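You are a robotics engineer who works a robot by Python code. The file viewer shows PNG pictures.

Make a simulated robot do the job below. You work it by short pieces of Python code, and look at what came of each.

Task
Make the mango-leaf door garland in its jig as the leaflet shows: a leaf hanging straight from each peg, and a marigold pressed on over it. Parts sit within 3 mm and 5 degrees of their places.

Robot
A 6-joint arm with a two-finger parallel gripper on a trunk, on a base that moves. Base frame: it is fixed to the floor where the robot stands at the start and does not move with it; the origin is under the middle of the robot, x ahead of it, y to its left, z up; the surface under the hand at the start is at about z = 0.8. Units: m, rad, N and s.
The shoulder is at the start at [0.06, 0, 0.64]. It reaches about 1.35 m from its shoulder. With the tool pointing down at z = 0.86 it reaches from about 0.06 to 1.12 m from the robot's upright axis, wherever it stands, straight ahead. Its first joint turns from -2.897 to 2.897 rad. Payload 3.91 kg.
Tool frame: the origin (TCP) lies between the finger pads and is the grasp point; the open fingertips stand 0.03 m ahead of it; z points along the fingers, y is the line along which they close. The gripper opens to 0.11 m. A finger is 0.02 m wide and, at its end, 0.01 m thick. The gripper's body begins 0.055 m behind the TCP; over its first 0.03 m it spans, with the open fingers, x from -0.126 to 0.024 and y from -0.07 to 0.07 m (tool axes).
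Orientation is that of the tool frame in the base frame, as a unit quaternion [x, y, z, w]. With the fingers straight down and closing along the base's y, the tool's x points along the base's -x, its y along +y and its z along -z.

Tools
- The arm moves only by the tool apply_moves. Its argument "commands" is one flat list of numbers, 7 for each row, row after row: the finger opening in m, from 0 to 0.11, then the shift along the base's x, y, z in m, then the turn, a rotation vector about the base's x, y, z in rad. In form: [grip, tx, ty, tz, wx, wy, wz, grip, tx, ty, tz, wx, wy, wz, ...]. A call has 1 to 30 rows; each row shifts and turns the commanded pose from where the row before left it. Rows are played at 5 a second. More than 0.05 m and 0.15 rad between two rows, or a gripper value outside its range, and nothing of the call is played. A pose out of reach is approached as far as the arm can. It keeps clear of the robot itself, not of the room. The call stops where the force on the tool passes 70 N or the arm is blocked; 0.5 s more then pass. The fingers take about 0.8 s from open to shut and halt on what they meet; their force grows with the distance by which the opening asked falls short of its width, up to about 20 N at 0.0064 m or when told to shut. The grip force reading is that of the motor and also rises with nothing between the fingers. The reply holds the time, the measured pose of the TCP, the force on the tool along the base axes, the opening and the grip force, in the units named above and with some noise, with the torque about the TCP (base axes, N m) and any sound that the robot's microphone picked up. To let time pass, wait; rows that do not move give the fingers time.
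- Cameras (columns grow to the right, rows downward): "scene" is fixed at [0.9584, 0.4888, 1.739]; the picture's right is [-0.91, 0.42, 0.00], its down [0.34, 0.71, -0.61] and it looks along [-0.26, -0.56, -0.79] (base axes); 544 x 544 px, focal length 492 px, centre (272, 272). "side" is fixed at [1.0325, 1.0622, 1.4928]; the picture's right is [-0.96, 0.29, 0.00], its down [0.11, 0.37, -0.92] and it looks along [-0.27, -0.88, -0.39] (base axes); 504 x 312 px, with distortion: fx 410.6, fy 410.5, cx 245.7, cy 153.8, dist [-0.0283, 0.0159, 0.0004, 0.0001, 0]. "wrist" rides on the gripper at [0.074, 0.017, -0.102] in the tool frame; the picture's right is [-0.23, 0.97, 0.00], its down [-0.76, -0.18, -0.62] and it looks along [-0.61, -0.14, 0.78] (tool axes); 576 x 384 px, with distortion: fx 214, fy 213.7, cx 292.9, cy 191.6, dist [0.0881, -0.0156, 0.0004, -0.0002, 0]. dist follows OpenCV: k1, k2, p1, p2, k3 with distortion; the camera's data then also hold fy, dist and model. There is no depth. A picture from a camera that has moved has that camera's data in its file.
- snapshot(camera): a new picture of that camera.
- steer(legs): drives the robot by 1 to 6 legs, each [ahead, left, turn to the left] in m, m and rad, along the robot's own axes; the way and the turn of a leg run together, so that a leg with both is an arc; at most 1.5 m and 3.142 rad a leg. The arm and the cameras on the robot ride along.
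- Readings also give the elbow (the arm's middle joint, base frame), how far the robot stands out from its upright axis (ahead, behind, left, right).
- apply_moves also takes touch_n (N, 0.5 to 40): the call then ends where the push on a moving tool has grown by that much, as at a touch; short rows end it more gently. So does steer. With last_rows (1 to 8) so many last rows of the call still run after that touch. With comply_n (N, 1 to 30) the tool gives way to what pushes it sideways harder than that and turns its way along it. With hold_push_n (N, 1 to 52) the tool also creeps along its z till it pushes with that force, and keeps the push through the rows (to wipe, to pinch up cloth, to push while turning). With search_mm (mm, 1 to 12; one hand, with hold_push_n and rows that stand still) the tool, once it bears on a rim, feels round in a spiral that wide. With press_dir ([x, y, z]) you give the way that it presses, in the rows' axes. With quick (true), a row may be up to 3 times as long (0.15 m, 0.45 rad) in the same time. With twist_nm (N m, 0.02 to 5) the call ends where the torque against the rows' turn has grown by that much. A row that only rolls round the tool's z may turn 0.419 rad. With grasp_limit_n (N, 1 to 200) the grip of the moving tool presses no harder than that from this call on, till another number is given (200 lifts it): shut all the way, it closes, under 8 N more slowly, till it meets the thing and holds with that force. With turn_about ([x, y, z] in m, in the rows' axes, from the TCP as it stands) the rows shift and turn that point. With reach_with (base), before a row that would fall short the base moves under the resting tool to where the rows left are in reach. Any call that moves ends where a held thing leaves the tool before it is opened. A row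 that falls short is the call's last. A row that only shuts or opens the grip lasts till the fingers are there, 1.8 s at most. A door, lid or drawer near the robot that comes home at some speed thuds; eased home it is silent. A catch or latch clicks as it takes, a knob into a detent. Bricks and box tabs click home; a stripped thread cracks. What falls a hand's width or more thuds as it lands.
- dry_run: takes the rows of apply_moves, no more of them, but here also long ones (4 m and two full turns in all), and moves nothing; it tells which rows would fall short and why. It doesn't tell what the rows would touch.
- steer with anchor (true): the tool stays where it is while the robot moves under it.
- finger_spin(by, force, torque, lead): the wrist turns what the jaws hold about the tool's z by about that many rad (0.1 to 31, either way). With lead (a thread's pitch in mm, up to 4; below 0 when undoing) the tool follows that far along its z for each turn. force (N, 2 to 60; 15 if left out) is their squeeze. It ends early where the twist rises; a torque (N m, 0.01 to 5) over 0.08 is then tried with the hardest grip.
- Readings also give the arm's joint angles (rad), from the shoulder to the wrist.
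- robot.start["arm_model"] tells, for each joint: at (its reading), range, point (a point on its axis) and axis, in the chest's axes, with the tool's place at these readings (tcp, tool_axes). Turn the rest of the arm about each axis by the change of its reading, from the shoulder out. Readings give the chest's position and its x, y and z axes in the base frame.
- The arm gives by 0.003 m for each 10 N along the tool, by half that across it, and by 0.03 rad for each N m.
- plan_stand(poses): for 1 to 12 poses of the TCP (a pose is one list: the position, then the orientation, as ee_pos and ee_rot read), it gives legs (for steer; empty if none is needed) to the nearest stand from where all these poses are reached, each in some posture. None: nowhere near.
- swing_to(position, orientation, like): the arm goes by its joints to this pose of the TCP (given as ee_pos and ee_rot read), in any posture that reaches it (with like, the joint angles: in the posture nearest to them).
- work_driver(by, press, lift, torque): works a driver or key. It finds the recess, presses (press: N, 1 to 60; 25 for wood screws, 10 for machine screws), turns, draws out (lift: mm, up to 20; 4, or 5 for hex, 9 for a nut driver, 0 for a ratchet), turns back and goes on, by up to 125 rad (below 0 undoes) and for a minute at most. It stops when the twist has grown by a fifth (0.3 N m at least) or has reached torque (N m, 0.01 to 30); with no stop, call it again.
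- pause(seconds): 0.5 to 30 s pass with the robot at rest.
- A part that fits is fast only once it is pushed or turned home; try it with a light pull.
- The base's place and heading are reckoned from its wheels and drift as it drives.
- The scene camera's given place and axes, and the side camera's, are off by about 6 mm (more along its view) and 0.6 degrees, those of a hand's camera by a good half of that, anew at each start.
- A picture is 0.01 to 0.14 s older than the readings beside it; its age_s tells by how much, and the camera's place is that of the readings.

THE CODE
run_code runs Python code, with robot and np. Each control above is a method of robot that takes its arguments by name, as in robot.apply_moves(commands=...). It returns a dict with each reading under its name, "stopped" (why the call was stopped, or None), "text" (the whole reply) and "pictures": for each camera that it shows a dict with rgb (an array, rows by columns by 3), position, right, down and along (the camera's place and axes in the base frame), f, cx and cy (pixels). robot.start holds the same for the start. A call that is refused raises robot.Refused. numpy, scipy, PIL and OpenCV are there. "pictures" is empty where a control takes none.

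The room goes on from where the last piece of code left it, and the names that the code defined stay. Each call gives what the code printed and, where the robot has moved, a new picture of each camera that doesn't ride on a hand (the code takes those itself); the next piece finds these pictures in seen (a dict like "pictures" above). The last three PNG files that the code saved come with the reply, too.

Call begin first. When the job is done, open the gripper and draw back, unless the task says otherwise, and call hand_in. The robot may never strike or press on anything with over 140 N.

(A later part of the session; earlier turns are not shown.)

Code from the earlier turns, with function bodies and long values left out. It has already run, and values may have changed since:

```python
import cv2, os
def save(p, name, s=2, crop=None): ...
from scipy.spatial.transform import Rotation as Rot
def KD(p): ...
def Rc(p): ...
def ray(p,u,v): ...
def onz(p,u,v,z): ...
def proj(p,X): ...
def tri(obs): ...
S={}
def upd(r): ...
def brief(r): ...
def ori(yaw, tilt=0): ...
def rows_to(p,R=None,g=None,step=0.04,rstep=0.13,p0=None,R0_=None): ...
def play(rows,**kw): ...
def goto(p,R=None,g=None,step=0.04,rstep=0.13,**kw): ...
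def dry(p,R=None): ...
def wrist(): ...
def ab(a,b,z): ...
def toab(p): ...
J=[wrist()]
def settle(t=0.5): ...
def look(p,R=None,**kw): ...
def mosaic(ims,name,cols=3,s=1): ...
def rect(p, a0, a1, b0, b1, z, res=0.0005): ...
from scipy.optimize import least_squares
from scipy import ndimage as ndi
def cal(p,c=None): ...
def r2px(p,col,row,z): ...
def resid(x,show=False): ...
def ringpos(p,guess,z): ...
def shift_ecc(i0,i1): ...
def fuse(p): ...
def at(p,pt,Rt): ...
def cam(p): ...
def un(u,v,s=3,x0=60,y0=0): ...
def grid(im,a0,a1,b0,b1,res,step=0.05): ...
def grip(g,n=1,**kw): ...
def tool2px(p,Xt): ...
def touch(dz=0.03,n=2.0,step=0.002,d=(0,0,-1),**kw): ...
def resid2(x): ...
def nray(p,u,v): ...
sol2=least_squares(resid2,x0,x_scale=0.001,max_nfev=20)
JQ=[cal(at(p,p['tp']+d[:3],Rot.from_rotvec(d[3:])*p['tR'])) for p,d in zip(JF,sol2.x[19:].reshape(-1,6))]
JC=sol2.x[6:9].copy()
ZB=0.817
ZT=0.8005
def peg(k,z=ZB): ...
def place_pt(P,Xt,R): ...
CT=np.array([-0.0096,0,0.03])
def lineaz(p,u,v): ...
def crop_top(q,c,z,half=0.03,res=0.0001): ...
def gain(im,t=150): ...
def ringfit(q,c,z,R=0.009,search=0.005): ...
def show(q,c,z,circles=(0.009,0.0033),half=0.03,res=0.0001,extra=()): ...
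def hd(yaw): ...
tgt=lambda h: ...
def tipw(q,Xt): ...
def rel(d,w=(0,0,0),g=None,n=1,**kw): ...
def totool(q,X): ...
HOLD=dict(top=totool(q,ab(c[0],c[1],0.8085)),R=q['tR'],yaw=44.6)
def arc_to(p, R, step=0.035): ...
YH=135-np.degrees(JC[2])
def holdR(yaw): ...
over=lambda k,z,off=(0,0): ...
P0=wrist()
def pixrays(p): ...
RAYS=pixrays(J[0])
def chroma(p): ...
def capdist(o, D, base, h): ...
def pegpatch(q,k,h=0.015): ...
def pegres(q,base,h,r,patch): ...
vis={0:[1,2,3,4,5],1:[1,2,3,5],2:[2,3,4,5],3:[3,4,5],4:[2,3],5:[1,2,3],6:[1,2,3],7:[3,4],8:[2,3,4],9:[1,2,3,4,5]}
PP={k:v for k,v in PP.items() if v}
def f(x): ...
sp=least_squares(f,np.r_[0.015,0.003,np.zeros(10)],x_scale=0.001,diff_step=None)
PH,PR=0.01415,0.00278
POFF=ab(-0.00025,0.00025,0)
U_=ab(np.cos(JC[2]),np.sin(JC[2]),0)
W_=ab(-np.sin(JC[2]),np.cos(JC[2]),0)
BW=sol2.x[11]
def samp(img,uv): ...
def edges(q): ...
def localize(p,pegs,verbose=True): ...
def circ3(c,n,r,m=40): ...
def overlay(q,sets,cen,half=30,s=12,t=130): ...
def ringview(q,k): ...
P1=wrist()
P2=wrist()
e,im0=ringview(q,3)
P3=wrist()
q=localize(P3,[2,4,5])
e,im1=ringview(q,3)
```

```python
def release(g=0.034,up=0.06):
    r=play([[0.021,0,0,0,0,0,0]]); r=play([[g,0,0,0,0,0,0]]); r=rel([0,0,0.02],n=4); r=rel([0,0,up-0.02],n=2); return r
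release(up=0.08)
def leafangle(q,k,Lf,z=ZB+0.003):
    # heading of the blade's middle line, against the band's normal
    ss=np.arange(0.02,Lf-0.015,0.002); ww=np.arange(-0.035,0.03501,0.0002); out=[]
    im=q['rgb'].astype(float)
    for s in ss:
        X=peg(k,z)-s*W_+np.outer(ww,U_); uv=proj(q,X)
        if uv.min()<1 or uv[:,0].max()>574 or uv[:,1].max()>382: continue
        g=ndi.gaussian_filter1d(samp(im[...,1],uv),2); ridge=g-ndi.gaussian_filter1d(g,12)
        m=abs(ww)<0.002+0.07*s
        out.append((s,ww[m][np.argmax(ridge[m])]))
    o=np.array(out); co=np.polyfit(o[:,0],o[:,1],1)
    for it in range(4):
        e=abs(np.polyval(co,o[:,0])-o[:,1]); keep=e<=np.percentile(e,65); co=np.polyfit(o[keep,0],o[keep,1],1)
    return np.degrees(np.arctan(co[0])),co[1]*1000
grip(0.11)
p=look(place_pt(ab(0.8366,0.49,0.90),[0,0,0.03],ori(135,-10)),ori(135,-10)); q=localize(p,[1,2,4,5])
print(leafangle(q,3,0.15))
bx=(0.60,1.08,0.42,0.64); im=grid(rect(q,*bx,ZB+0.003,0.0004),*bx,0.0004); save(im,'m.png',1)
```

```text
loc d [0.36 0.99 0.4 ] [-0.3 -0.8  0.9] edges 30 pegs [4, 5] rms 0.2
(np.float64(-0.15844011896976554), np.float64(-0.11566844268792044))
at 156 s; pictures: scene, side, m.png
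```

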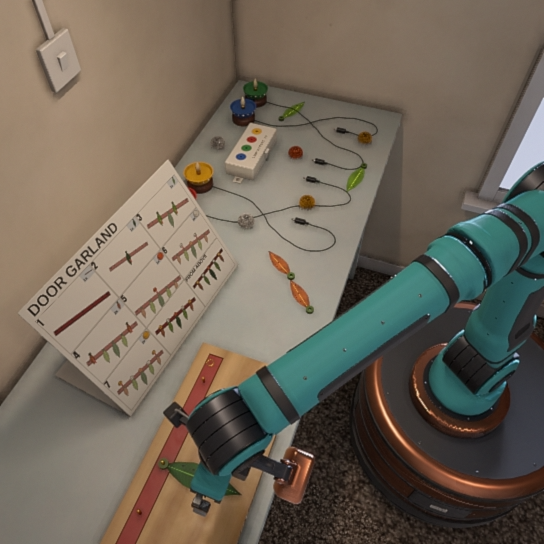

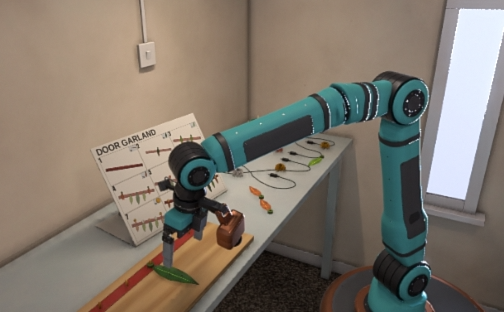

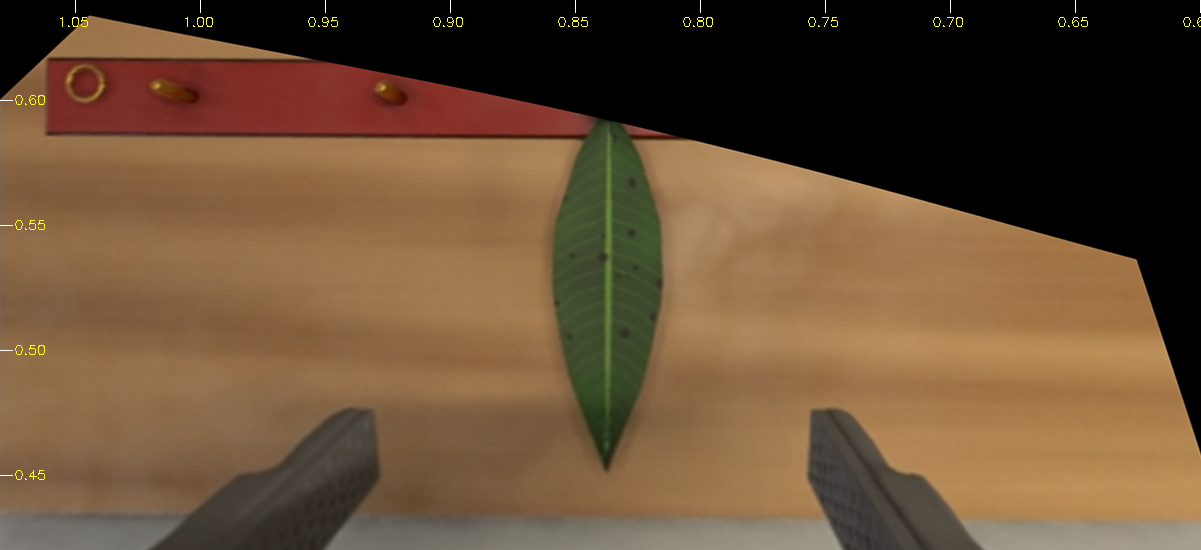

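```python
def ribfit(q,c,yaw,Lf,z=ZT+0.003,s0=0.02):
    d=hd(yaw); n=hd(yaw+90); C=ab(c[0],c[1],z); ww=np.arange(-0.03,0.03001,0.0002); out=[]; im=q['rgb'].astype(float)
    for s in np.arange(s0,Lf,0.002):
        uv=proj(q,C+s*d+np.outer(ww,n))
        if uv[:,0].min()<1 or uv[:,0].max()>574 or uv[150,1]<2 or uv[150,1]>215: continue
        g=ndi.gaussian_filter1d(samp(im[...,1]-im[...,2]*0.7,uv),2); ridge=g-ndi.gaussian_filter1d(g,10)
        m=abs(ww)<0.0015+0.09*s; out.append((s,ww[m][np.argmax(ridge[m])]))
    o=np.array(out); k=np.median(o[:,1]/o[:,0]); co=np.array([k,0])
    for it in range(4):
        e=abs(np.polyval(co,o[:,0])-o[:,1]); keep=e<=np.percentile(e,65); co=np.polyfit(o[keep,0],o[keep,1],1)
    return yaw+np.degrees(np.arctan(co[0])),co[1],len(o)
def gpose(c,yaw,tilt,h):
    R=ori(yaw,tilt); off=0.005 if tilt<-10 else 0.0085
    return place_pt(ab(c[0],c[1],ZT+h)+off*hd(yaw),CT,R),R
def view_leaf(c,yaw,tilt,Lf,h=0.07):
    P,R=gpose(c,yaw,tilt,h); p=look(P+0.025*hd(yaw),R,step=0.025); q=cam(p)
    c=ringfit(q,c,0.8085,search=0.008); y,o,n=ribfit(q,c,yaw,Lf-0.015); print('ring',c,'yaw',round(y,2),'off',round(o*1000,2),n)
    X=np.array([ab(c[0],c[1],ZT+0.003)+s*hd(y) for s in np.arange(0.01,Lf,0.006)])
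    im=overlay(q,[(circ3(ab(c[0],c[1],0.8085),[0,0,1],0.009),(255,255,0)),(X,(255,0,0))],ab(c[0],c[1],0.8)+0.04*hd(y),half=90,s=4)
    return c,y,im
grip(0.044)
goto(ab(0.72,0.52,1.02),ori(110,-10)); goto(ab(0.30,0.52,1.02),ori(70,-10)); goto(ab(-0.04,0.48,0.98),ori(35.4,-20))
c,yaw,im=view_leaf((-0.09,0.452),35.4,-20,0.12); save(im,'m.png',1)
```

```text
ring [-0.0918  0.4514] yaw 35.73 off 0.18 42
at 167 s; pictures: scene, side, m.png
```

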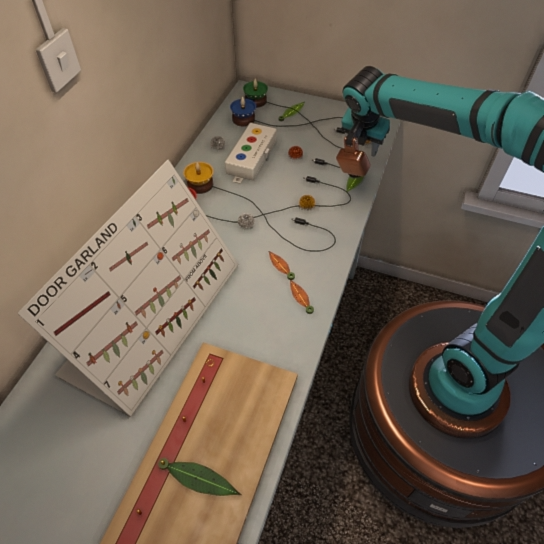

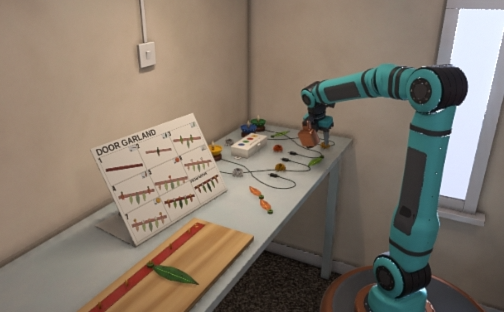

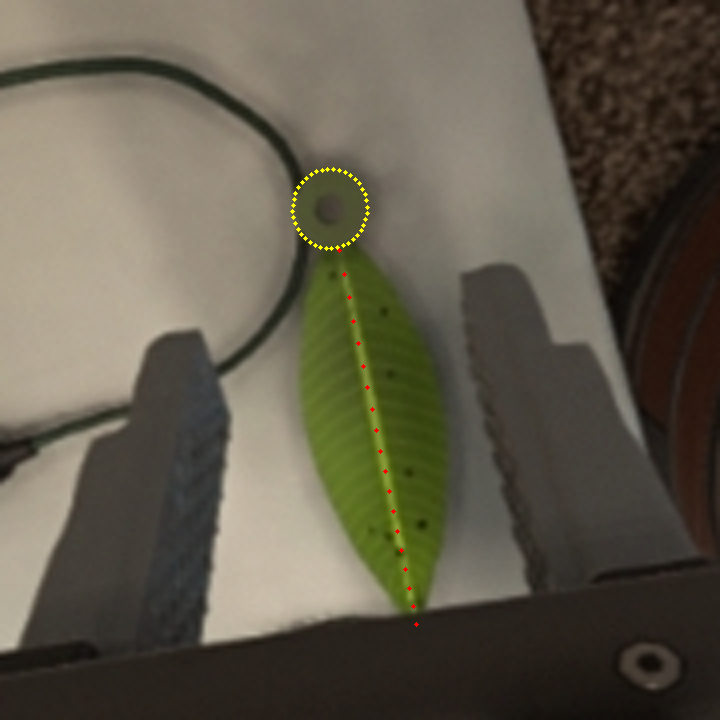

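```python
def grab_leaf(c,yaw,tilt):
    global HOLD
    P,R=gpose(c,yaw,tilt,0.016); goto(P,R,g=0.036,step=0.012); settle()
    p=wrist(); q=cam(p); c2=ringfit(q,c,0.8085,search=0.004)
    want=ab(c2[0],c2[1],0)+(0.005 if tilt<-10 else 0.0085)*hd(yaw); e=want-tipw(q,CT); e[2]=-0.004; print('ring',c2,'corr',np.round(e*1000,1))
    assert np.hypot(e[0],e[1])<0.005
    rel(e)
    r=touch(0.018,1.5,0.001); print(r['stopped'] and r['stopped'][:20],r['wrist_force'])
    r=settle(); p1=wrist(); q=cam(p1); zc=tipw(q,CT)[2]; print('corner z',zc,r['mean force'])
    assert zc<ZT+0.002
    rel([0,0,0.0008])
    r=grip(0.0,grasp_limit_n=14); r=settle(); brief(r)
    p2=wrist(); q=cam(p2); zt=tipw(q,CT)[2]+0.0073
    c3=ringfit(q,c2,zt,search=0.003)
    top=totool(q,ab(c3[0],c3[1],zt)); print('top',top*1000)
    y,o,n=ribfit(q,c3,yaw,0.055,z=zt-0.0055); print('yaw held',y,o*1000,n)
    top[1]=0.0003
    HOLD=dict(top=top,R=q['tR'],yaw=yaw,yawm=y)
    r=rel([0,0,0.015],n=6); r=settle(); brief(r); p3=wrist(); q3=cam(p3)
    n=[0,0,1]
    return [overlay(q,[(circ3(tipw(q,top),n,0.009),(255,255,0)),(circ3(tipw(q,top),n,0.0035,20),(255,255,0))],tipw(q,top),45,8),overlay(q3,[(circ3(tipw(q3,top),n,0.009),(255,255,0))],tipw(q3,top),45,8)]
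mosaic(grab_leaf(c,yaw,-20),'m.png',2)
```

```text
ring [-0.0914  0.4516] corr [-0.2 -0.3 -4. ]
stopped in row 13: t [-0.7, 0.4, -0.6]
corner z 0.8004988733238554 [0.24, 0.05, 0.85]
pos [0.26, -0.3803, 0.8334] rot [-0.302, 0.937, -0.052, -0.167] F [-0.8, -0.1, 1.0] open 0.0175 gf 10.1 stop None
top [-2.0892  0.2732 24.9836]
yaw held 35.2590645599972 0.20909090909072767 12
pos [0.2605, -0.3807, 0.8473] rot [-0.302, 0.937, -0.052, -0.167] F [0.1, -0.7, -0.8] open 0.0175 gf 10.5 stop None
at 178 s; pictures: scene, side, m.png
```

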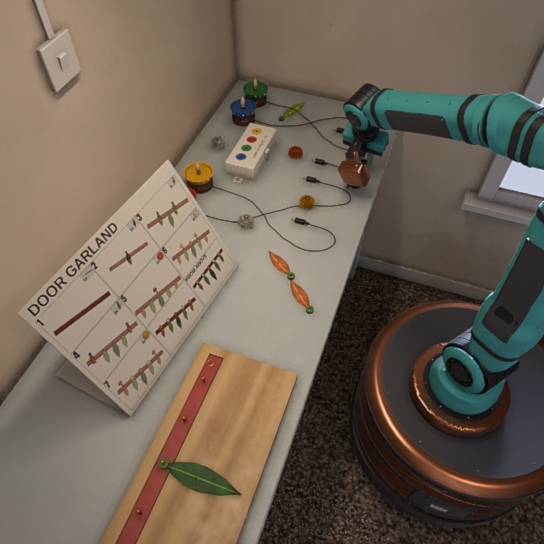

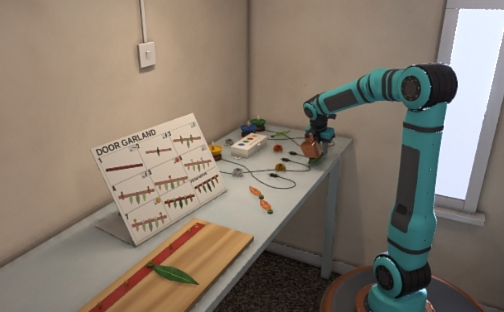

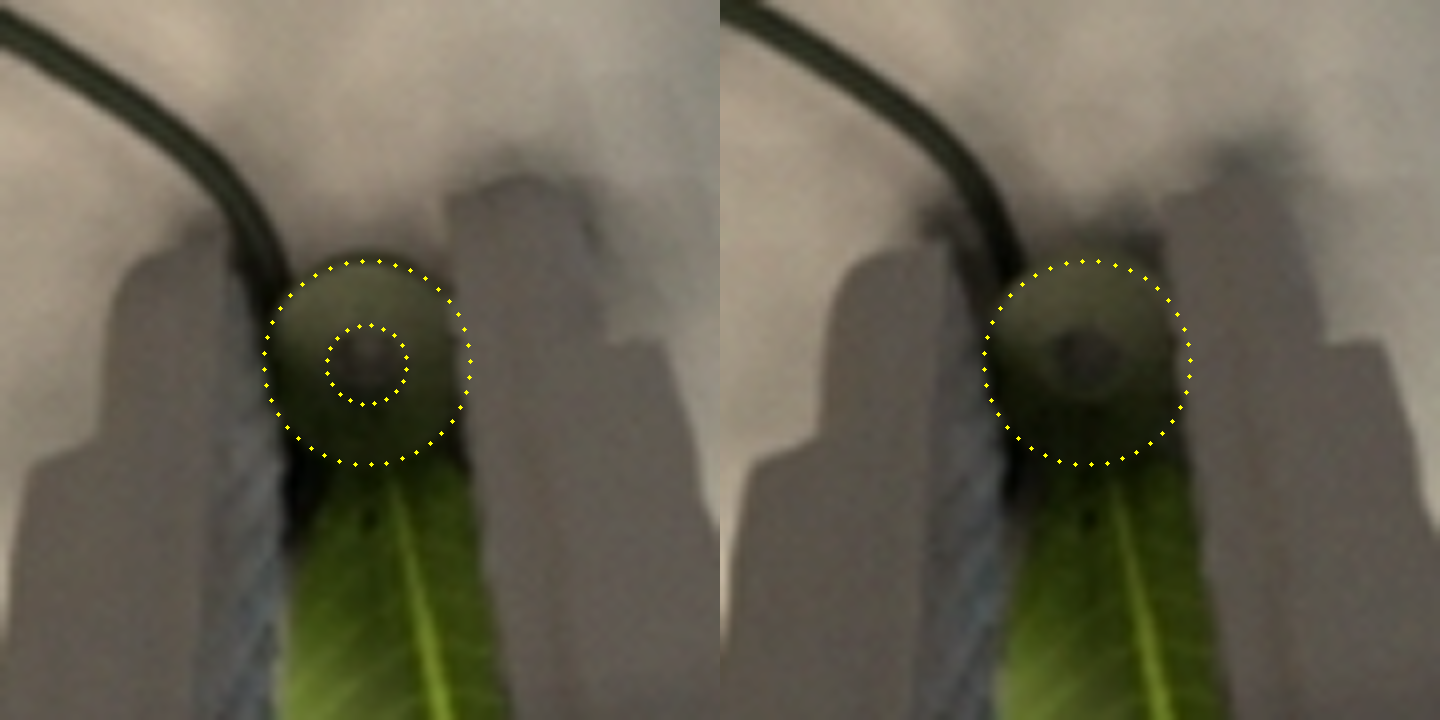

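```python
rel([0,0,0.04],n=4); settle(); pa=wrist()
def align_leaf(k,others):
    Rp=holdR(YH)
    goto(place_pt(peg(k,0.875),HOLD['top'],Rp),Rp,step=0.03); settle()
    q=localize(wrist(),others); e,im0=ringview(q,k)
    rel([-e[0],-e[1],0.004-e[2]],n=5); settle()
    for it in range(3):
        q=localize(wrist(),others); e,im1=ringview(q,k)
        if np.hypot(e[0],e[1])<0.0004: break
        rel([-e[0],-e[1],0.002-e[2]],n=2); settle()
    else:
        q=localize(wrist(),others); e,im1=ringview(q,k)
    return [im0,im1]
def seat_leaf(k,others):
    r=touch(0.024,2.0,0.001); print(r['stopped'] and r['stopped'][:20],r['wrist_force']); r=settle(); print(r['mean force'])
    q=localize(wrist(),others); e,im=ringview(q,k)
    top=tipw(q,HOLD['top']); y,o,n=ribfit(q,toab(top)[:2],YH,0.055,z=top[2]-0.0055); print('yaw err',y-YH,o*1000,n)
    return e,im
save(gain(pa['rgb']),'w.png',2,(0,0,576,250))
goto(ab(-0.04,0.48,1.0),None)
s1=robot.snapshot(camera='scene')['pictures']['scene']; save(s1,'s.png',4,(260,80,420,260))
```

```text
at 181 s; pictures: scene, side, w.png, s.png
```

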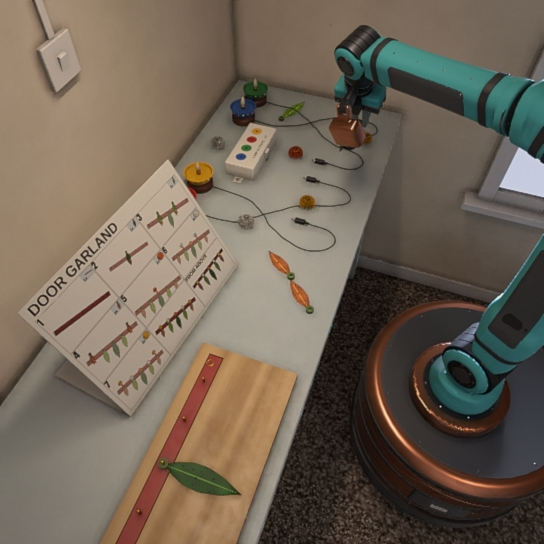

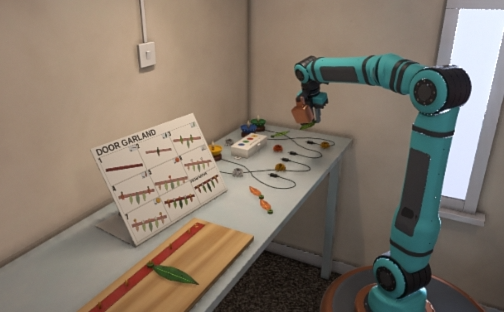

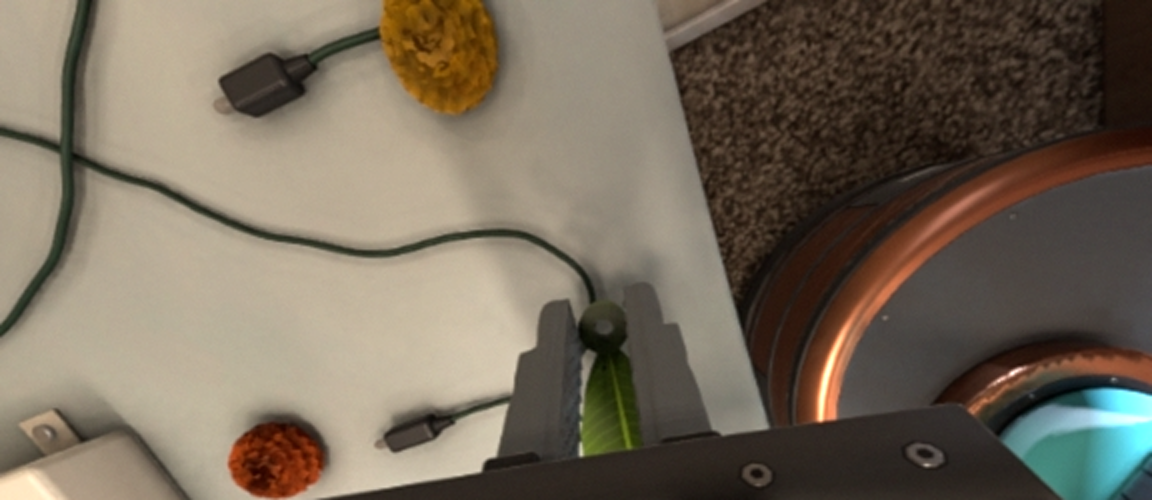

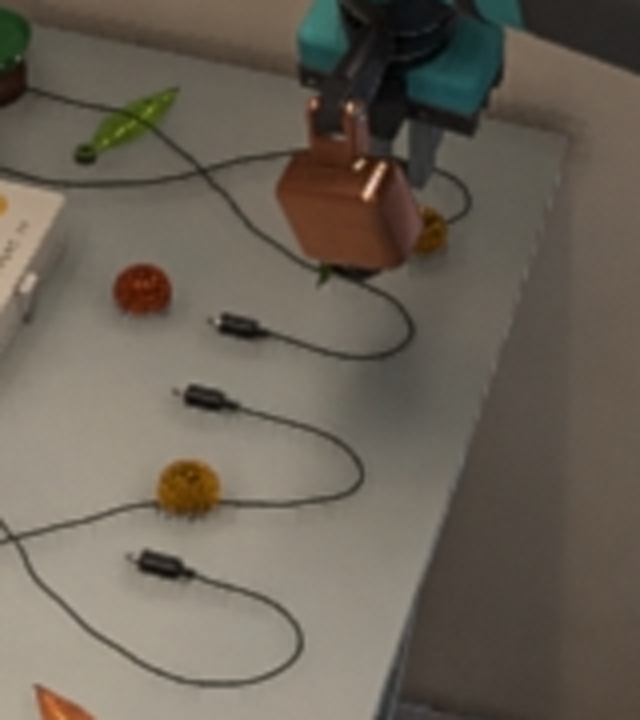

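```python
goto(ab(0.30,0.54,1.0),holdR(80),step=0.035); goto(ab(0.80,0.56,1.0),holdR(YH),step=0.035)
mosaic(align_leaf(4,[2,5]),'m.png',2)
```

```text
loc d [-1.39  0.49  0.06] [-0.6  0.8  0.3] edges 66 pegs [2, 5] rms 0.22
ring bottom - peg top (a,b,z mm) [ 0.59 -0.41 33.5 ] lean [0.08 0.21]
loc d [ 0.74  0.96 -0.91] [ 0.2 -0.4 -0.4] edges 59 pegs [5] rms 0.23
ring bottom - peg top (a,b,z mm) [-0.09  0.37  2.65] lean [0.06 0.27]
at 193 s; pictures: scene, side, m.png
```

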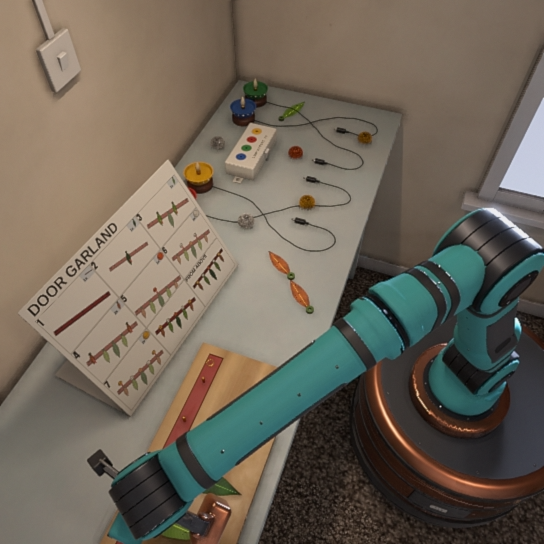

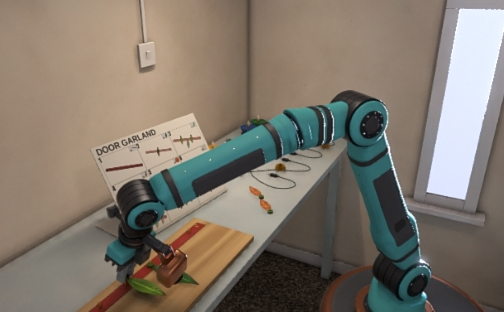

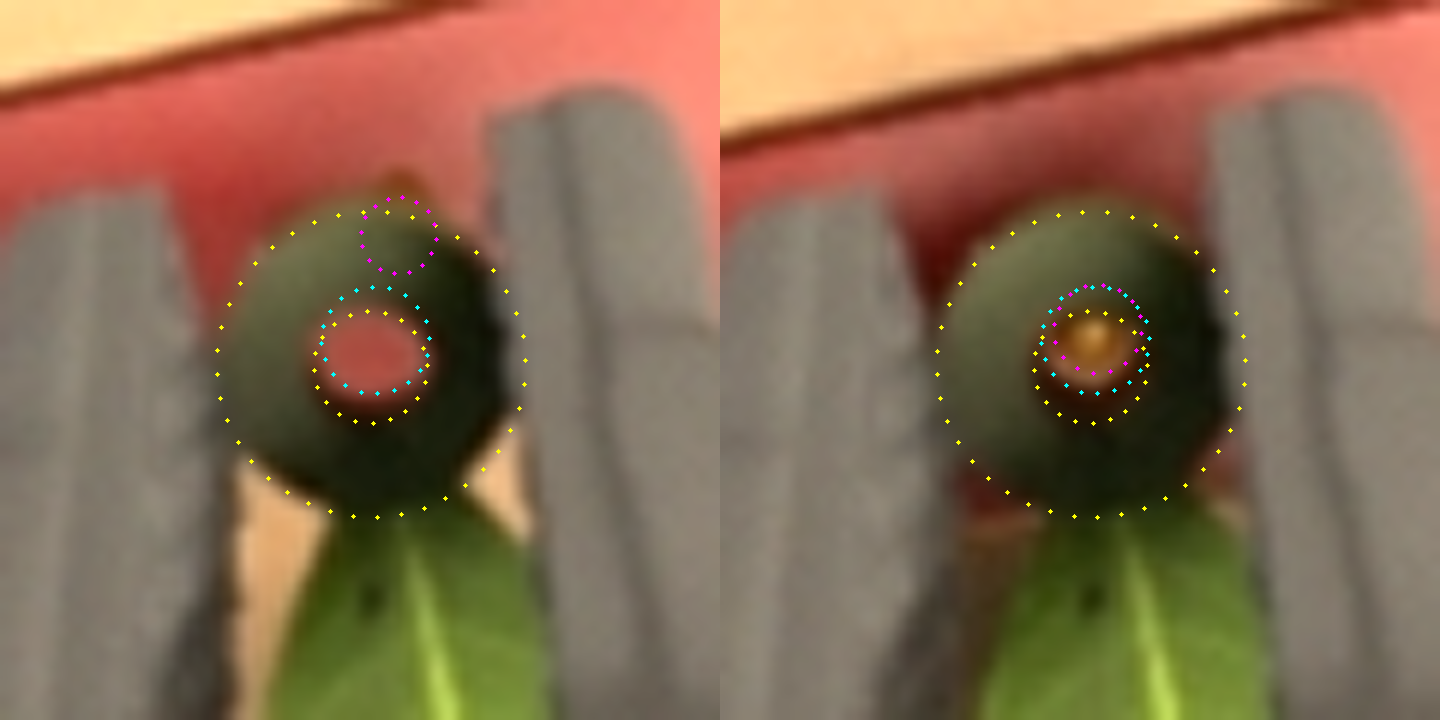

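```python
rel(ab(0.0001,-0.0005,-0.001))
e,im=seat_leaf(4,[5]); save(im,'m.png',1)
if e[2]<-0.0158:
    release(up=0.10); settle(); q=localize(wrist(),[2,5]); print(ribfit(q,toab(peg(4))[:2],YH,0.10,z=ZB+0.003),YH)
    bx=(0.70,1.08,0.42,0.64); save(grid(rect(q,*bx,ZB+0.003,0.0004),*bx,0.0004),'w.png',1)
```

```text
stopped in row 22: t [1.0, -0.1, 0.7]
[0.93, 0.5, 1.53]
loc d [-0.21 -0.15 -1.73] [ 0.2 -0.1  0.3] edges 54 pegs [5] rms 0.23
ring bottom - peg top (a,b,z mm) [  0.15  -0.3  -17.44] lean [0.05 0.21]
yaw err 0.0 -0.2000000000001791 12
loc d [-0.23  0.91 -0.13] [-0.3 -0.2  0. ] edges 81 pegs [2, 5] rms 0.19
(np.float64(134.52326383038337), np.float64(0.00019999999999981838), 35) 134.52326383038337
at 203 s; pictures: scene, side, m.png, w.png
```

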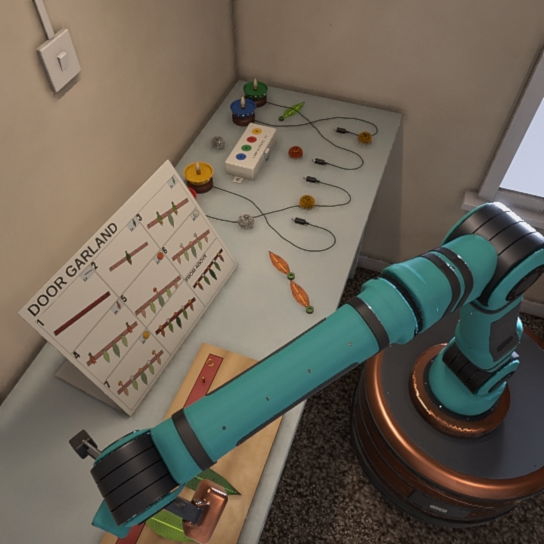

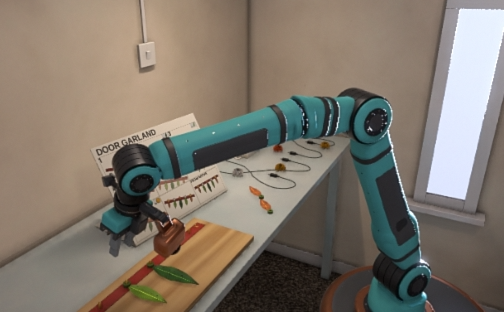

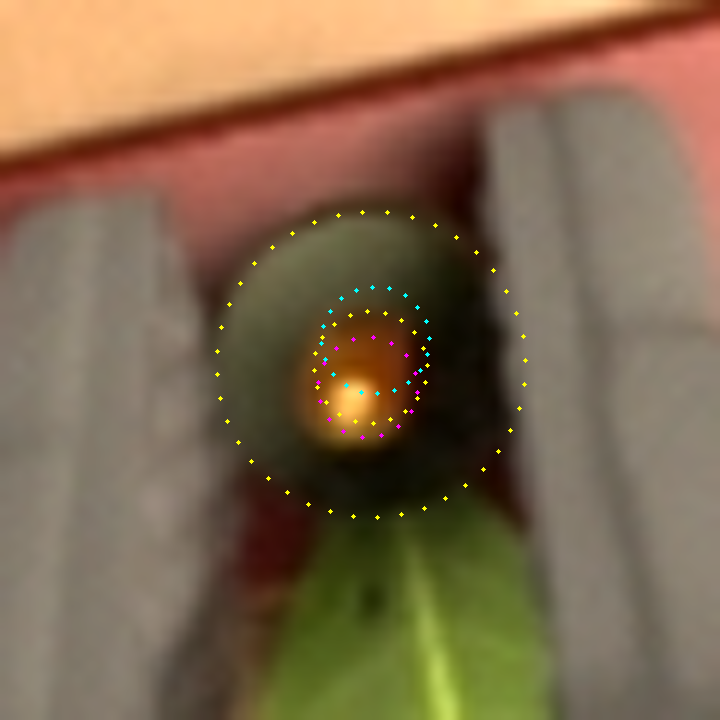

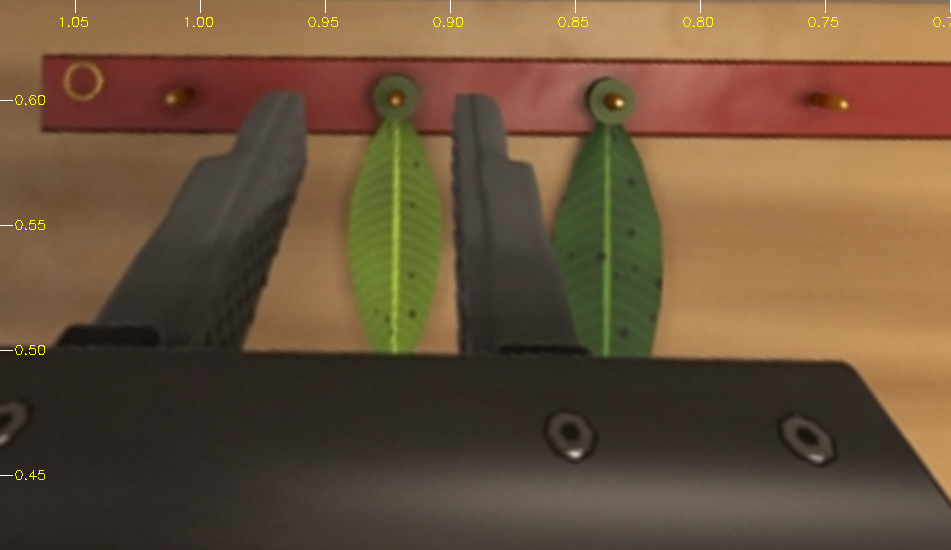

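```python
def view_leaf(c,yaw,tilt,Lf,h=0.07,fw=0.025):
    P,R=gpose(c,yaw,tilt,h); p=look(P+fw*hd(yaw),R,step=0.025); q=cam(p)
    c=ringfit(q,c,0.8085,search=0.008); y,o,n=ribfit(q,c,yaw,Lf-0.015); print('ring',c,'yaw',round(y,2),'off',round(o*1000,2),n)
    X=np.array([ab(c[0],c[1],ZT+0.003)+s*hd(y) for s in np.arange(0.01,Lf,0.006)])
    im=overlay(q,[(circ3(ab(c[0],c[1],0.8085),[0,0,1],0.009),(255,255,0)),(X,(255,0,0))],ab(c[0],c[1],0.8)+0.04*hd(y),half=90,s=4)
    return c,y,im
grip(0.044)
goto(ab(0.75,0.52,1.02),ori(110,-10)); goto(ab(0.35,0.52,1.02),ori(30,0)); goto(ab(0.05,0.58,1.02),ori(-70,0)); goto(ab(-0.15,0.70,1.0),ori(-155.3,0))
c,yaw,im=view_leaf((-0.222,0.743),-155.3,0,0.12,fw=-0.01); save(im,'m.png',1); print(S['r']['joint angles'])
save(robot.snapshot(camera='scene')['pictures']['scene'],'s.png',4,(200,0,400,170))
```

```text
ring [-0.2224  0.744 ] yaw -155.1 off 0.07 43
[1.428, 0.499, 0.0, 1.208, -0.002, 1.426, 1.29]
at 217 s; pictures: scene, side, m.png, s.png
```

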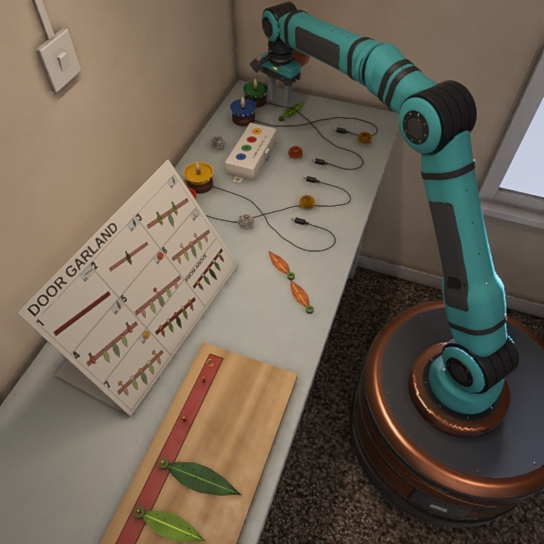

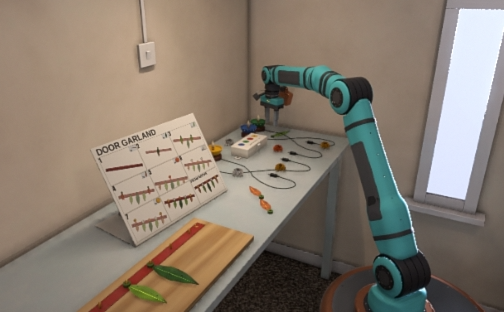

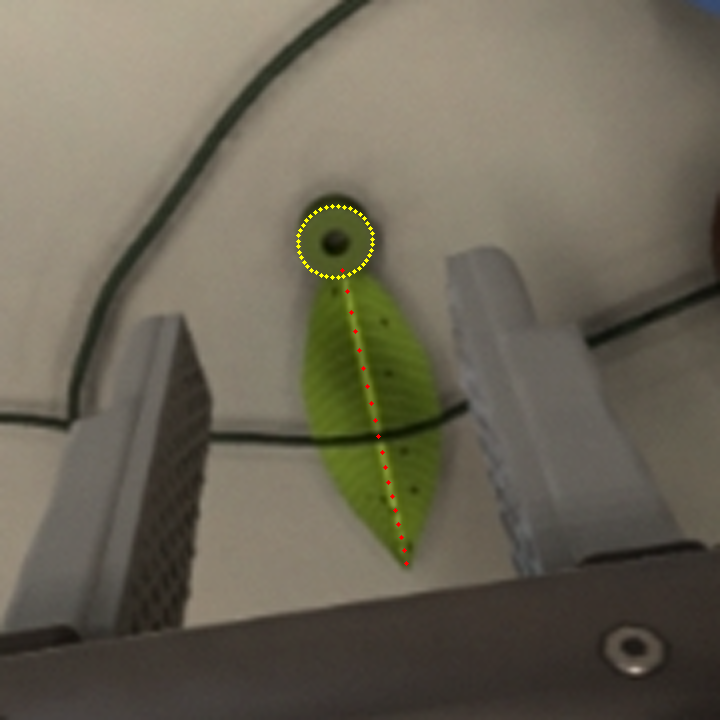

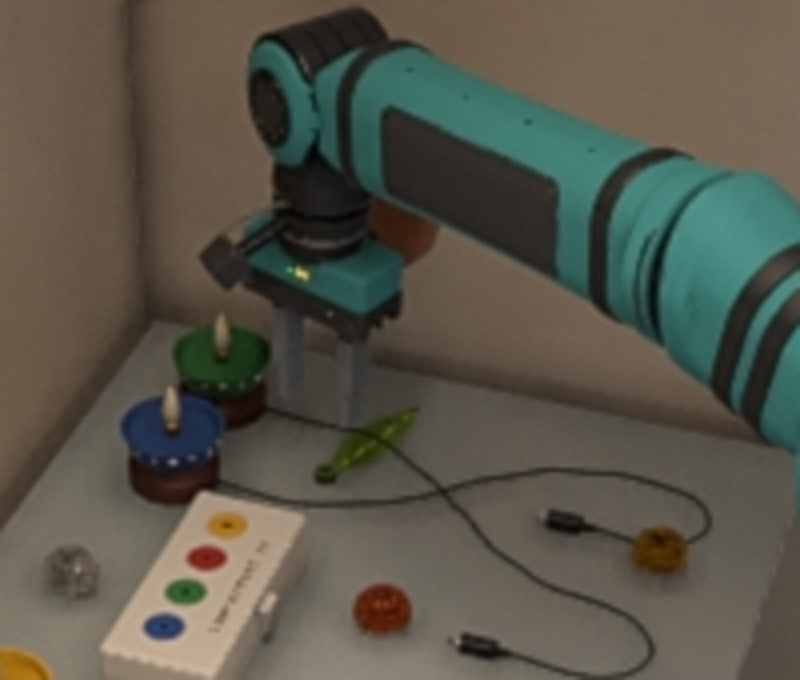

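```python
mosaic(grab_leaf(c,yaw,0),'m.png',2)
rel([0,0,0.04],n=4); settle(); pa=wrist(); save(gain(pa['rgb']),'w.png',2,(0,0,576,250))
```

```text
ring [-0.2218  0.7446] corr [ 1.2  0.3 -4. ]
stopped in row 15: t [-0.7, -0.3, 0.0]
corner z 0.8000510497910244 [-0.35, -0.23, 0.23]
pos [0.3718, -0.6836, 0.8303] rot [0.977, 0.214, -0.001, 0.0] F [-0.4, 0.4, 2.3] open 0.0173 gf 13.2 stop None
top [-1.6693  0.0809 22.6904]
yaw held -155.10010715122658 0.19999999999981843 18
pos [0.3724, -0.6833, 0.8452] rot [0.977, 0.214, -0.001, 0.0] F [-0.1, 0.2, 0.4] open 0.0173 gf 12.9 stop None
at 230 s; pictures: scene, side, m.png, w.png
```

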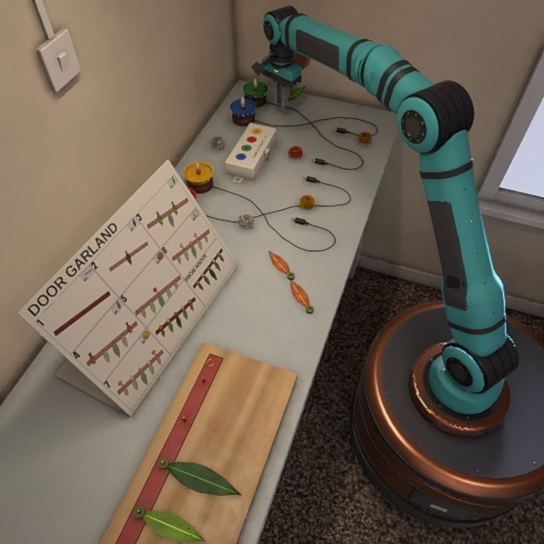

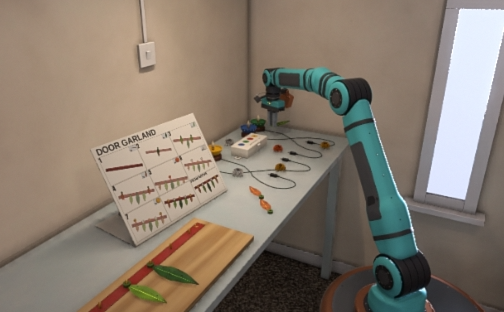

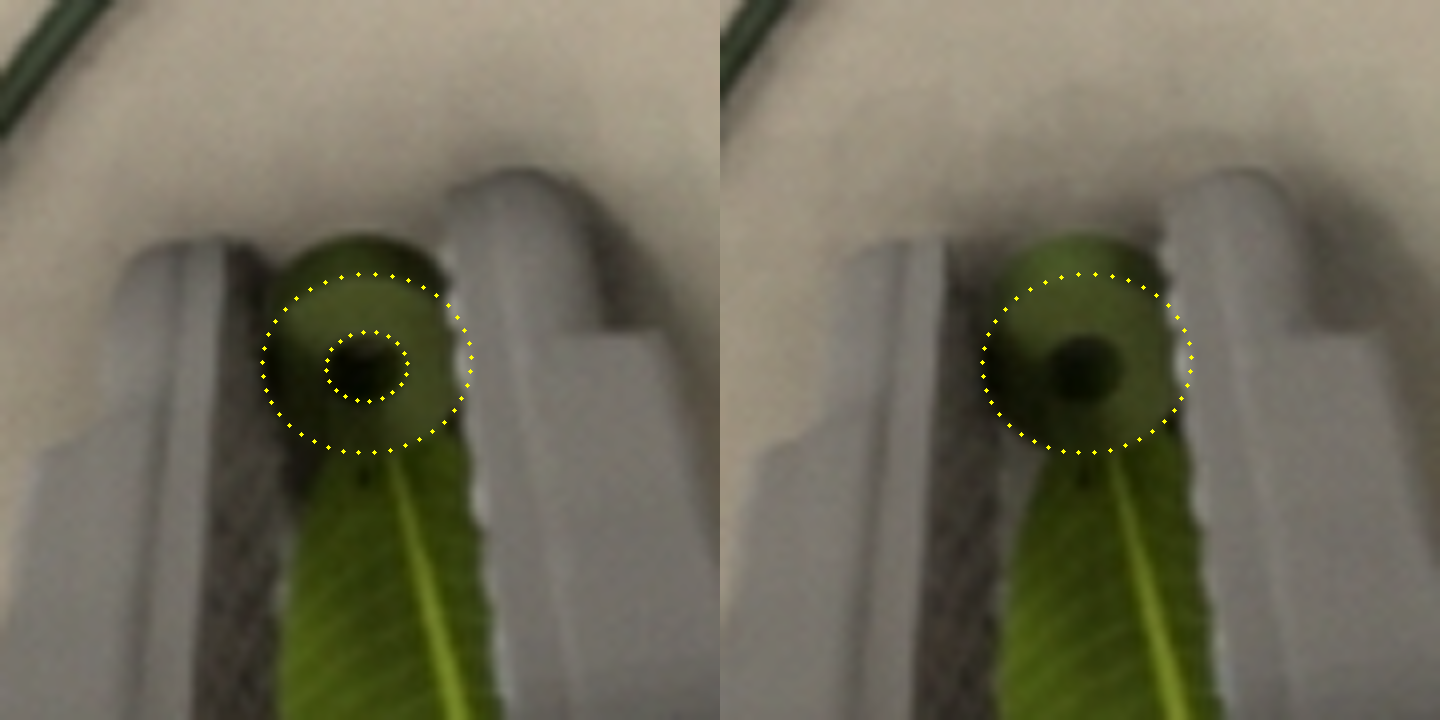

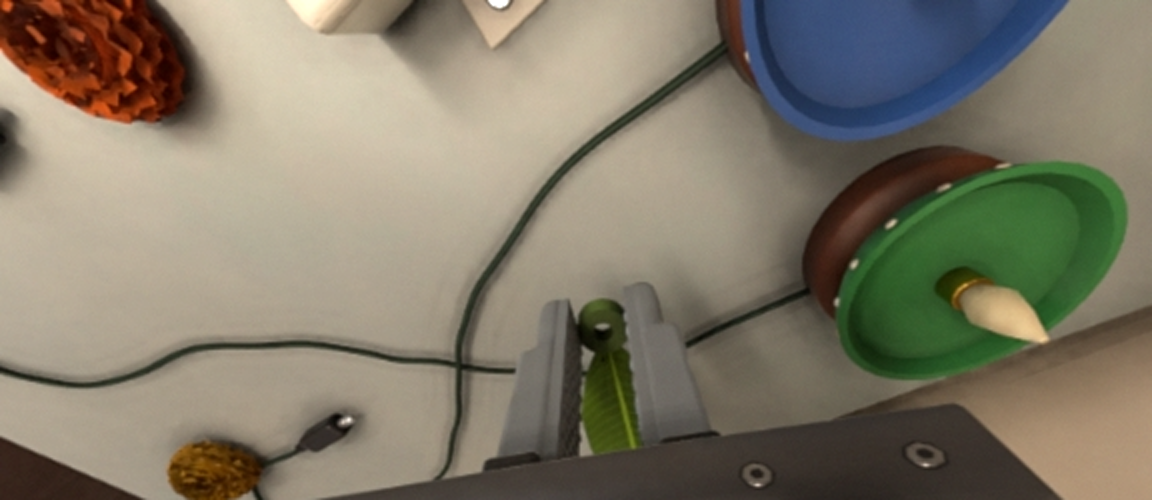

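```python
HOLD['top'][1]=0.0001
goto(ab(-0.17,0.70,1.0),None,step=0.03)
goto(ab(0.0,0.58,1.02),holdR(-80),step=0.035); goto(ab(0.12,0.54,1.02),holdR(0),step=0.035); goto(ab(0.35,0.52,1.02),holdR(70),step=0.035); goto(ab(0.72,0.56,1.0),holdR(YH),step=0.035)
mosaic(align_leaf(2,[1,5]),'m.png',2)
```

```text
loc d [-0.99 -0.36  0.99] [ 1.1 -1.  -0.6] edges 86 pegs [1, 5] rms 0.27
ring bottom - peg top (a,b,z mm) [ 0.39 -1.5  33.9 ] lean [-0.18 -0.01]
loc d [-1.1  -1.02 -1.01] [-0.   0.1  0.5] edges 80 pegs [1] rms 0.28
ring bottom - peg top (a,b,z mm) [-0.34 -0.7   2.26] lean [-0.05  0.01]
loc d [-1.15  0.26 -1.72] [-0.2 -0.1  0.7] edges 79 pegs [1] rms 0.3
ring bottom - peg top (a,b,z mm) [0.13 0.3  2.22] lean [-0.02  0.04]
at 248 s; pictures: scene, side, m.png
```

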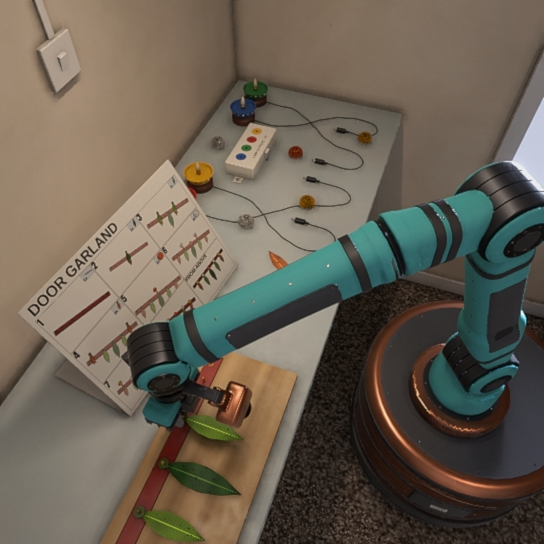

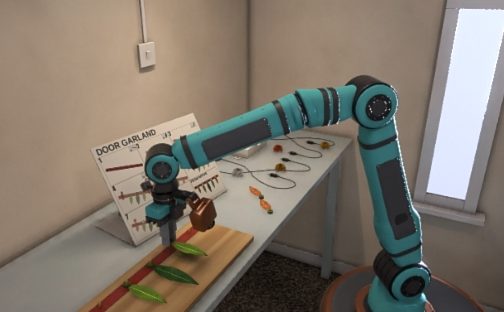

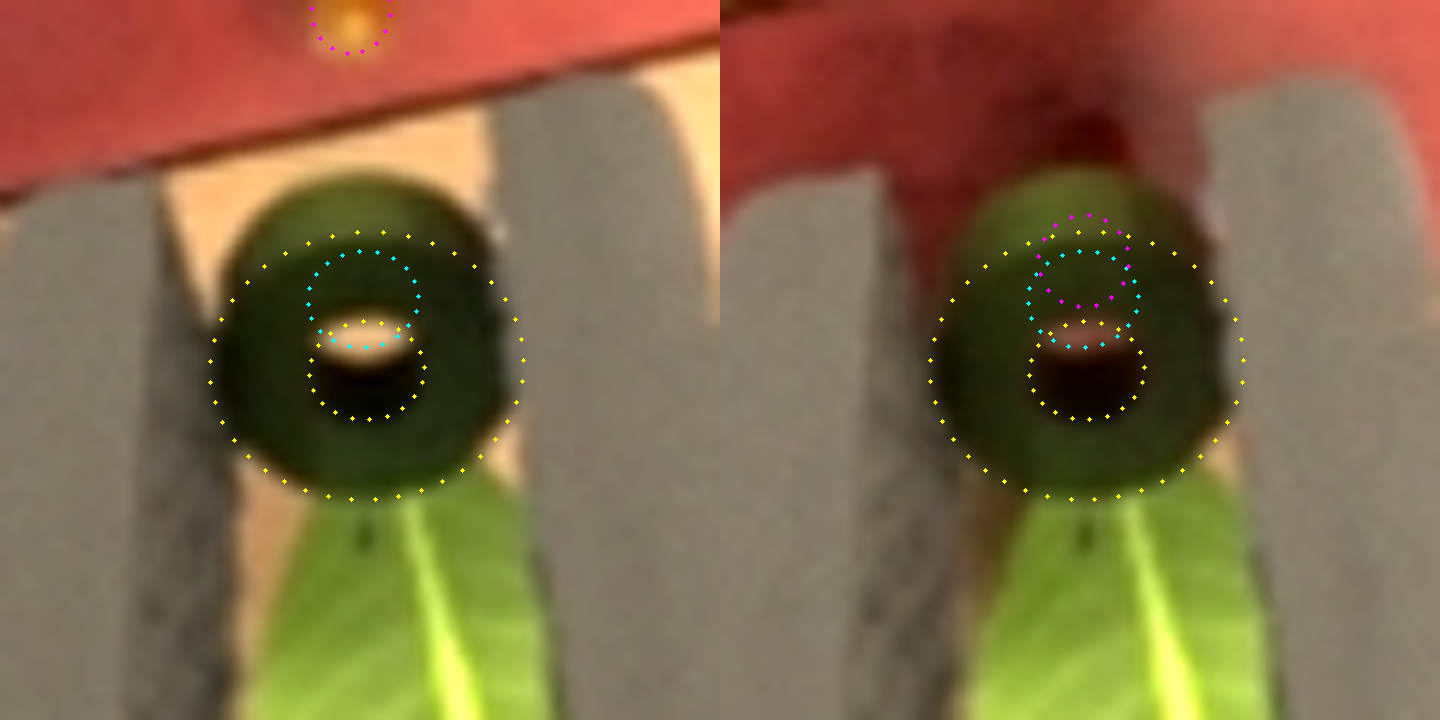

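```python
e,im=seat_leaf(2,[1]); save(im,'m.png',1)
def after_leaf(k,others,Lf):
    release(up=0.10); settle(); q=localize(wrist(),others); y,o,n=ribfit(q,toab(peg(k))[:2],YH,Lf,z=ZB+0.003); print('yaw err',y-YH,o*1000,n)
    bx=(0.60,1.08,0.42,0.64); save(grid(rect(q,*bx,ZB+0.003,0.0004),*bx,0.0004),'w.png',1)
if e[2]<-0.0158: after_leaf(2,[1,5],0.10)
```

```text
stopped in row 22: t [0.0, -0.5, -0.3]
[-0.39, 0.05, -0.17]
loc d [-1.07 -1.32 -0.77] [-0.4  0.  -0.1] edges 61 pegs [1] rms 0.27
ring bottom - peg top (a,b,z mm) [  0.03   0.53 -16.46] lean [-0.08 -0.03]
yaw err 0.0 -1.8041124150158784e-13 18
loc d [-0.3  -0.57  0.42] [ 0.3 -0.  -0.9] edges 91 pegs [1, 5] rms 0.21
yaw err -0.363114656210513 -0.236912837113056 40
at 257 s; pictures: scene, side, m.png, w.png
```

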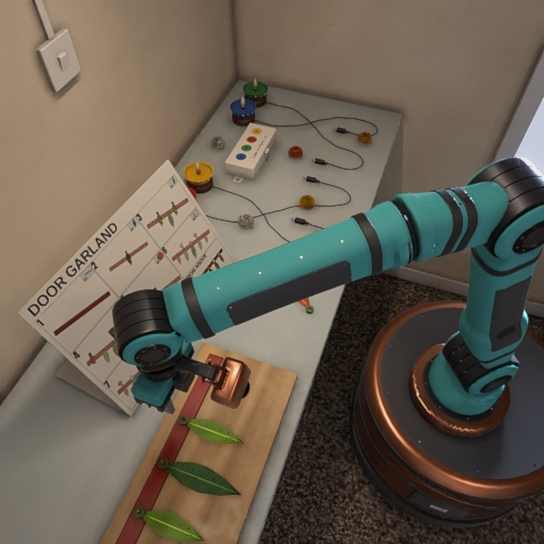

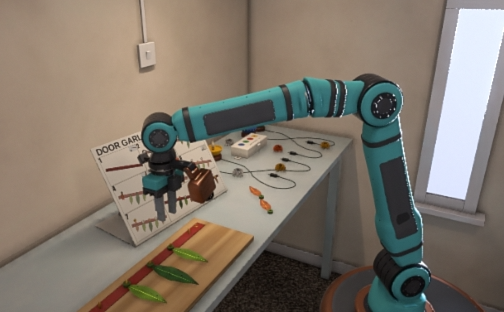

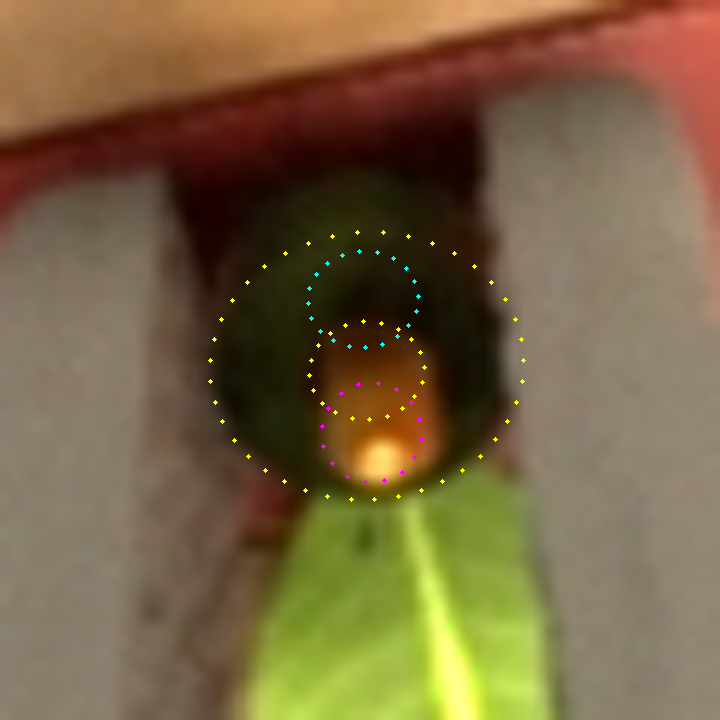

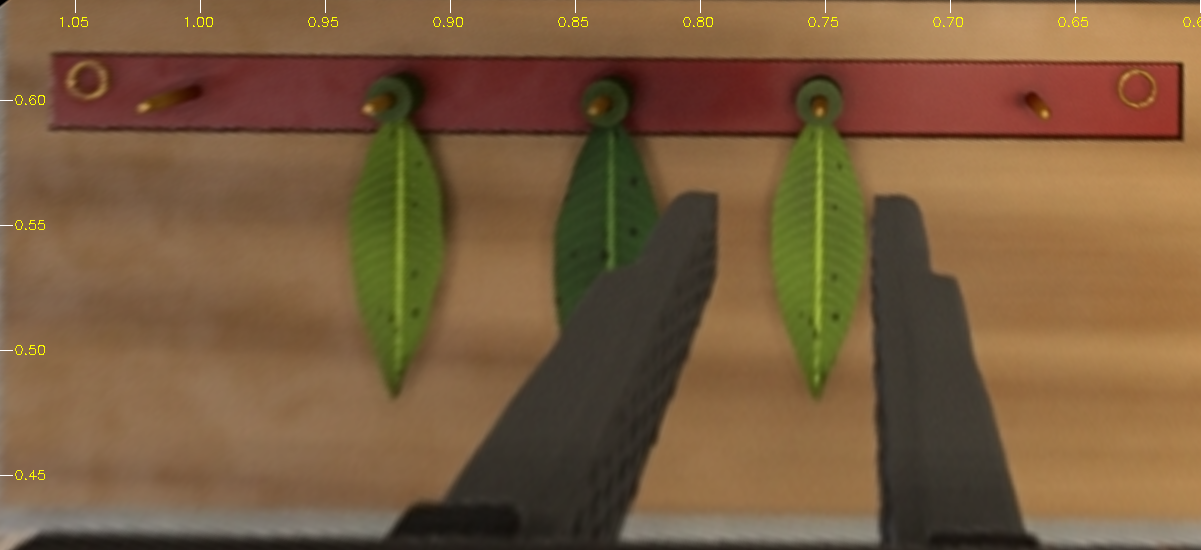

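```python
grip(0.044)
goto(ab(0.62,0.52,1.02),ori(70,0)); goto(ab(0.48,0.48,1.02),ori(-10,0)); goto(ab(0.43,0.47,0.98),ori(-88.7,-20))
c,yaw,im=view_leaf((0.4266,0.4543),-88.7,-20,0.09,fw=0.01); save(im,'m.png',1); print(S['r']['joint angles'])
```

```text
ring [0.4234 0.4533] yaw -88.64 off 0.13 28
[0.679, -0.168, 0.0, 2.075, 0.271, 1.464, 0.817]
at 268 s; pictures: scene, side, m.png
```

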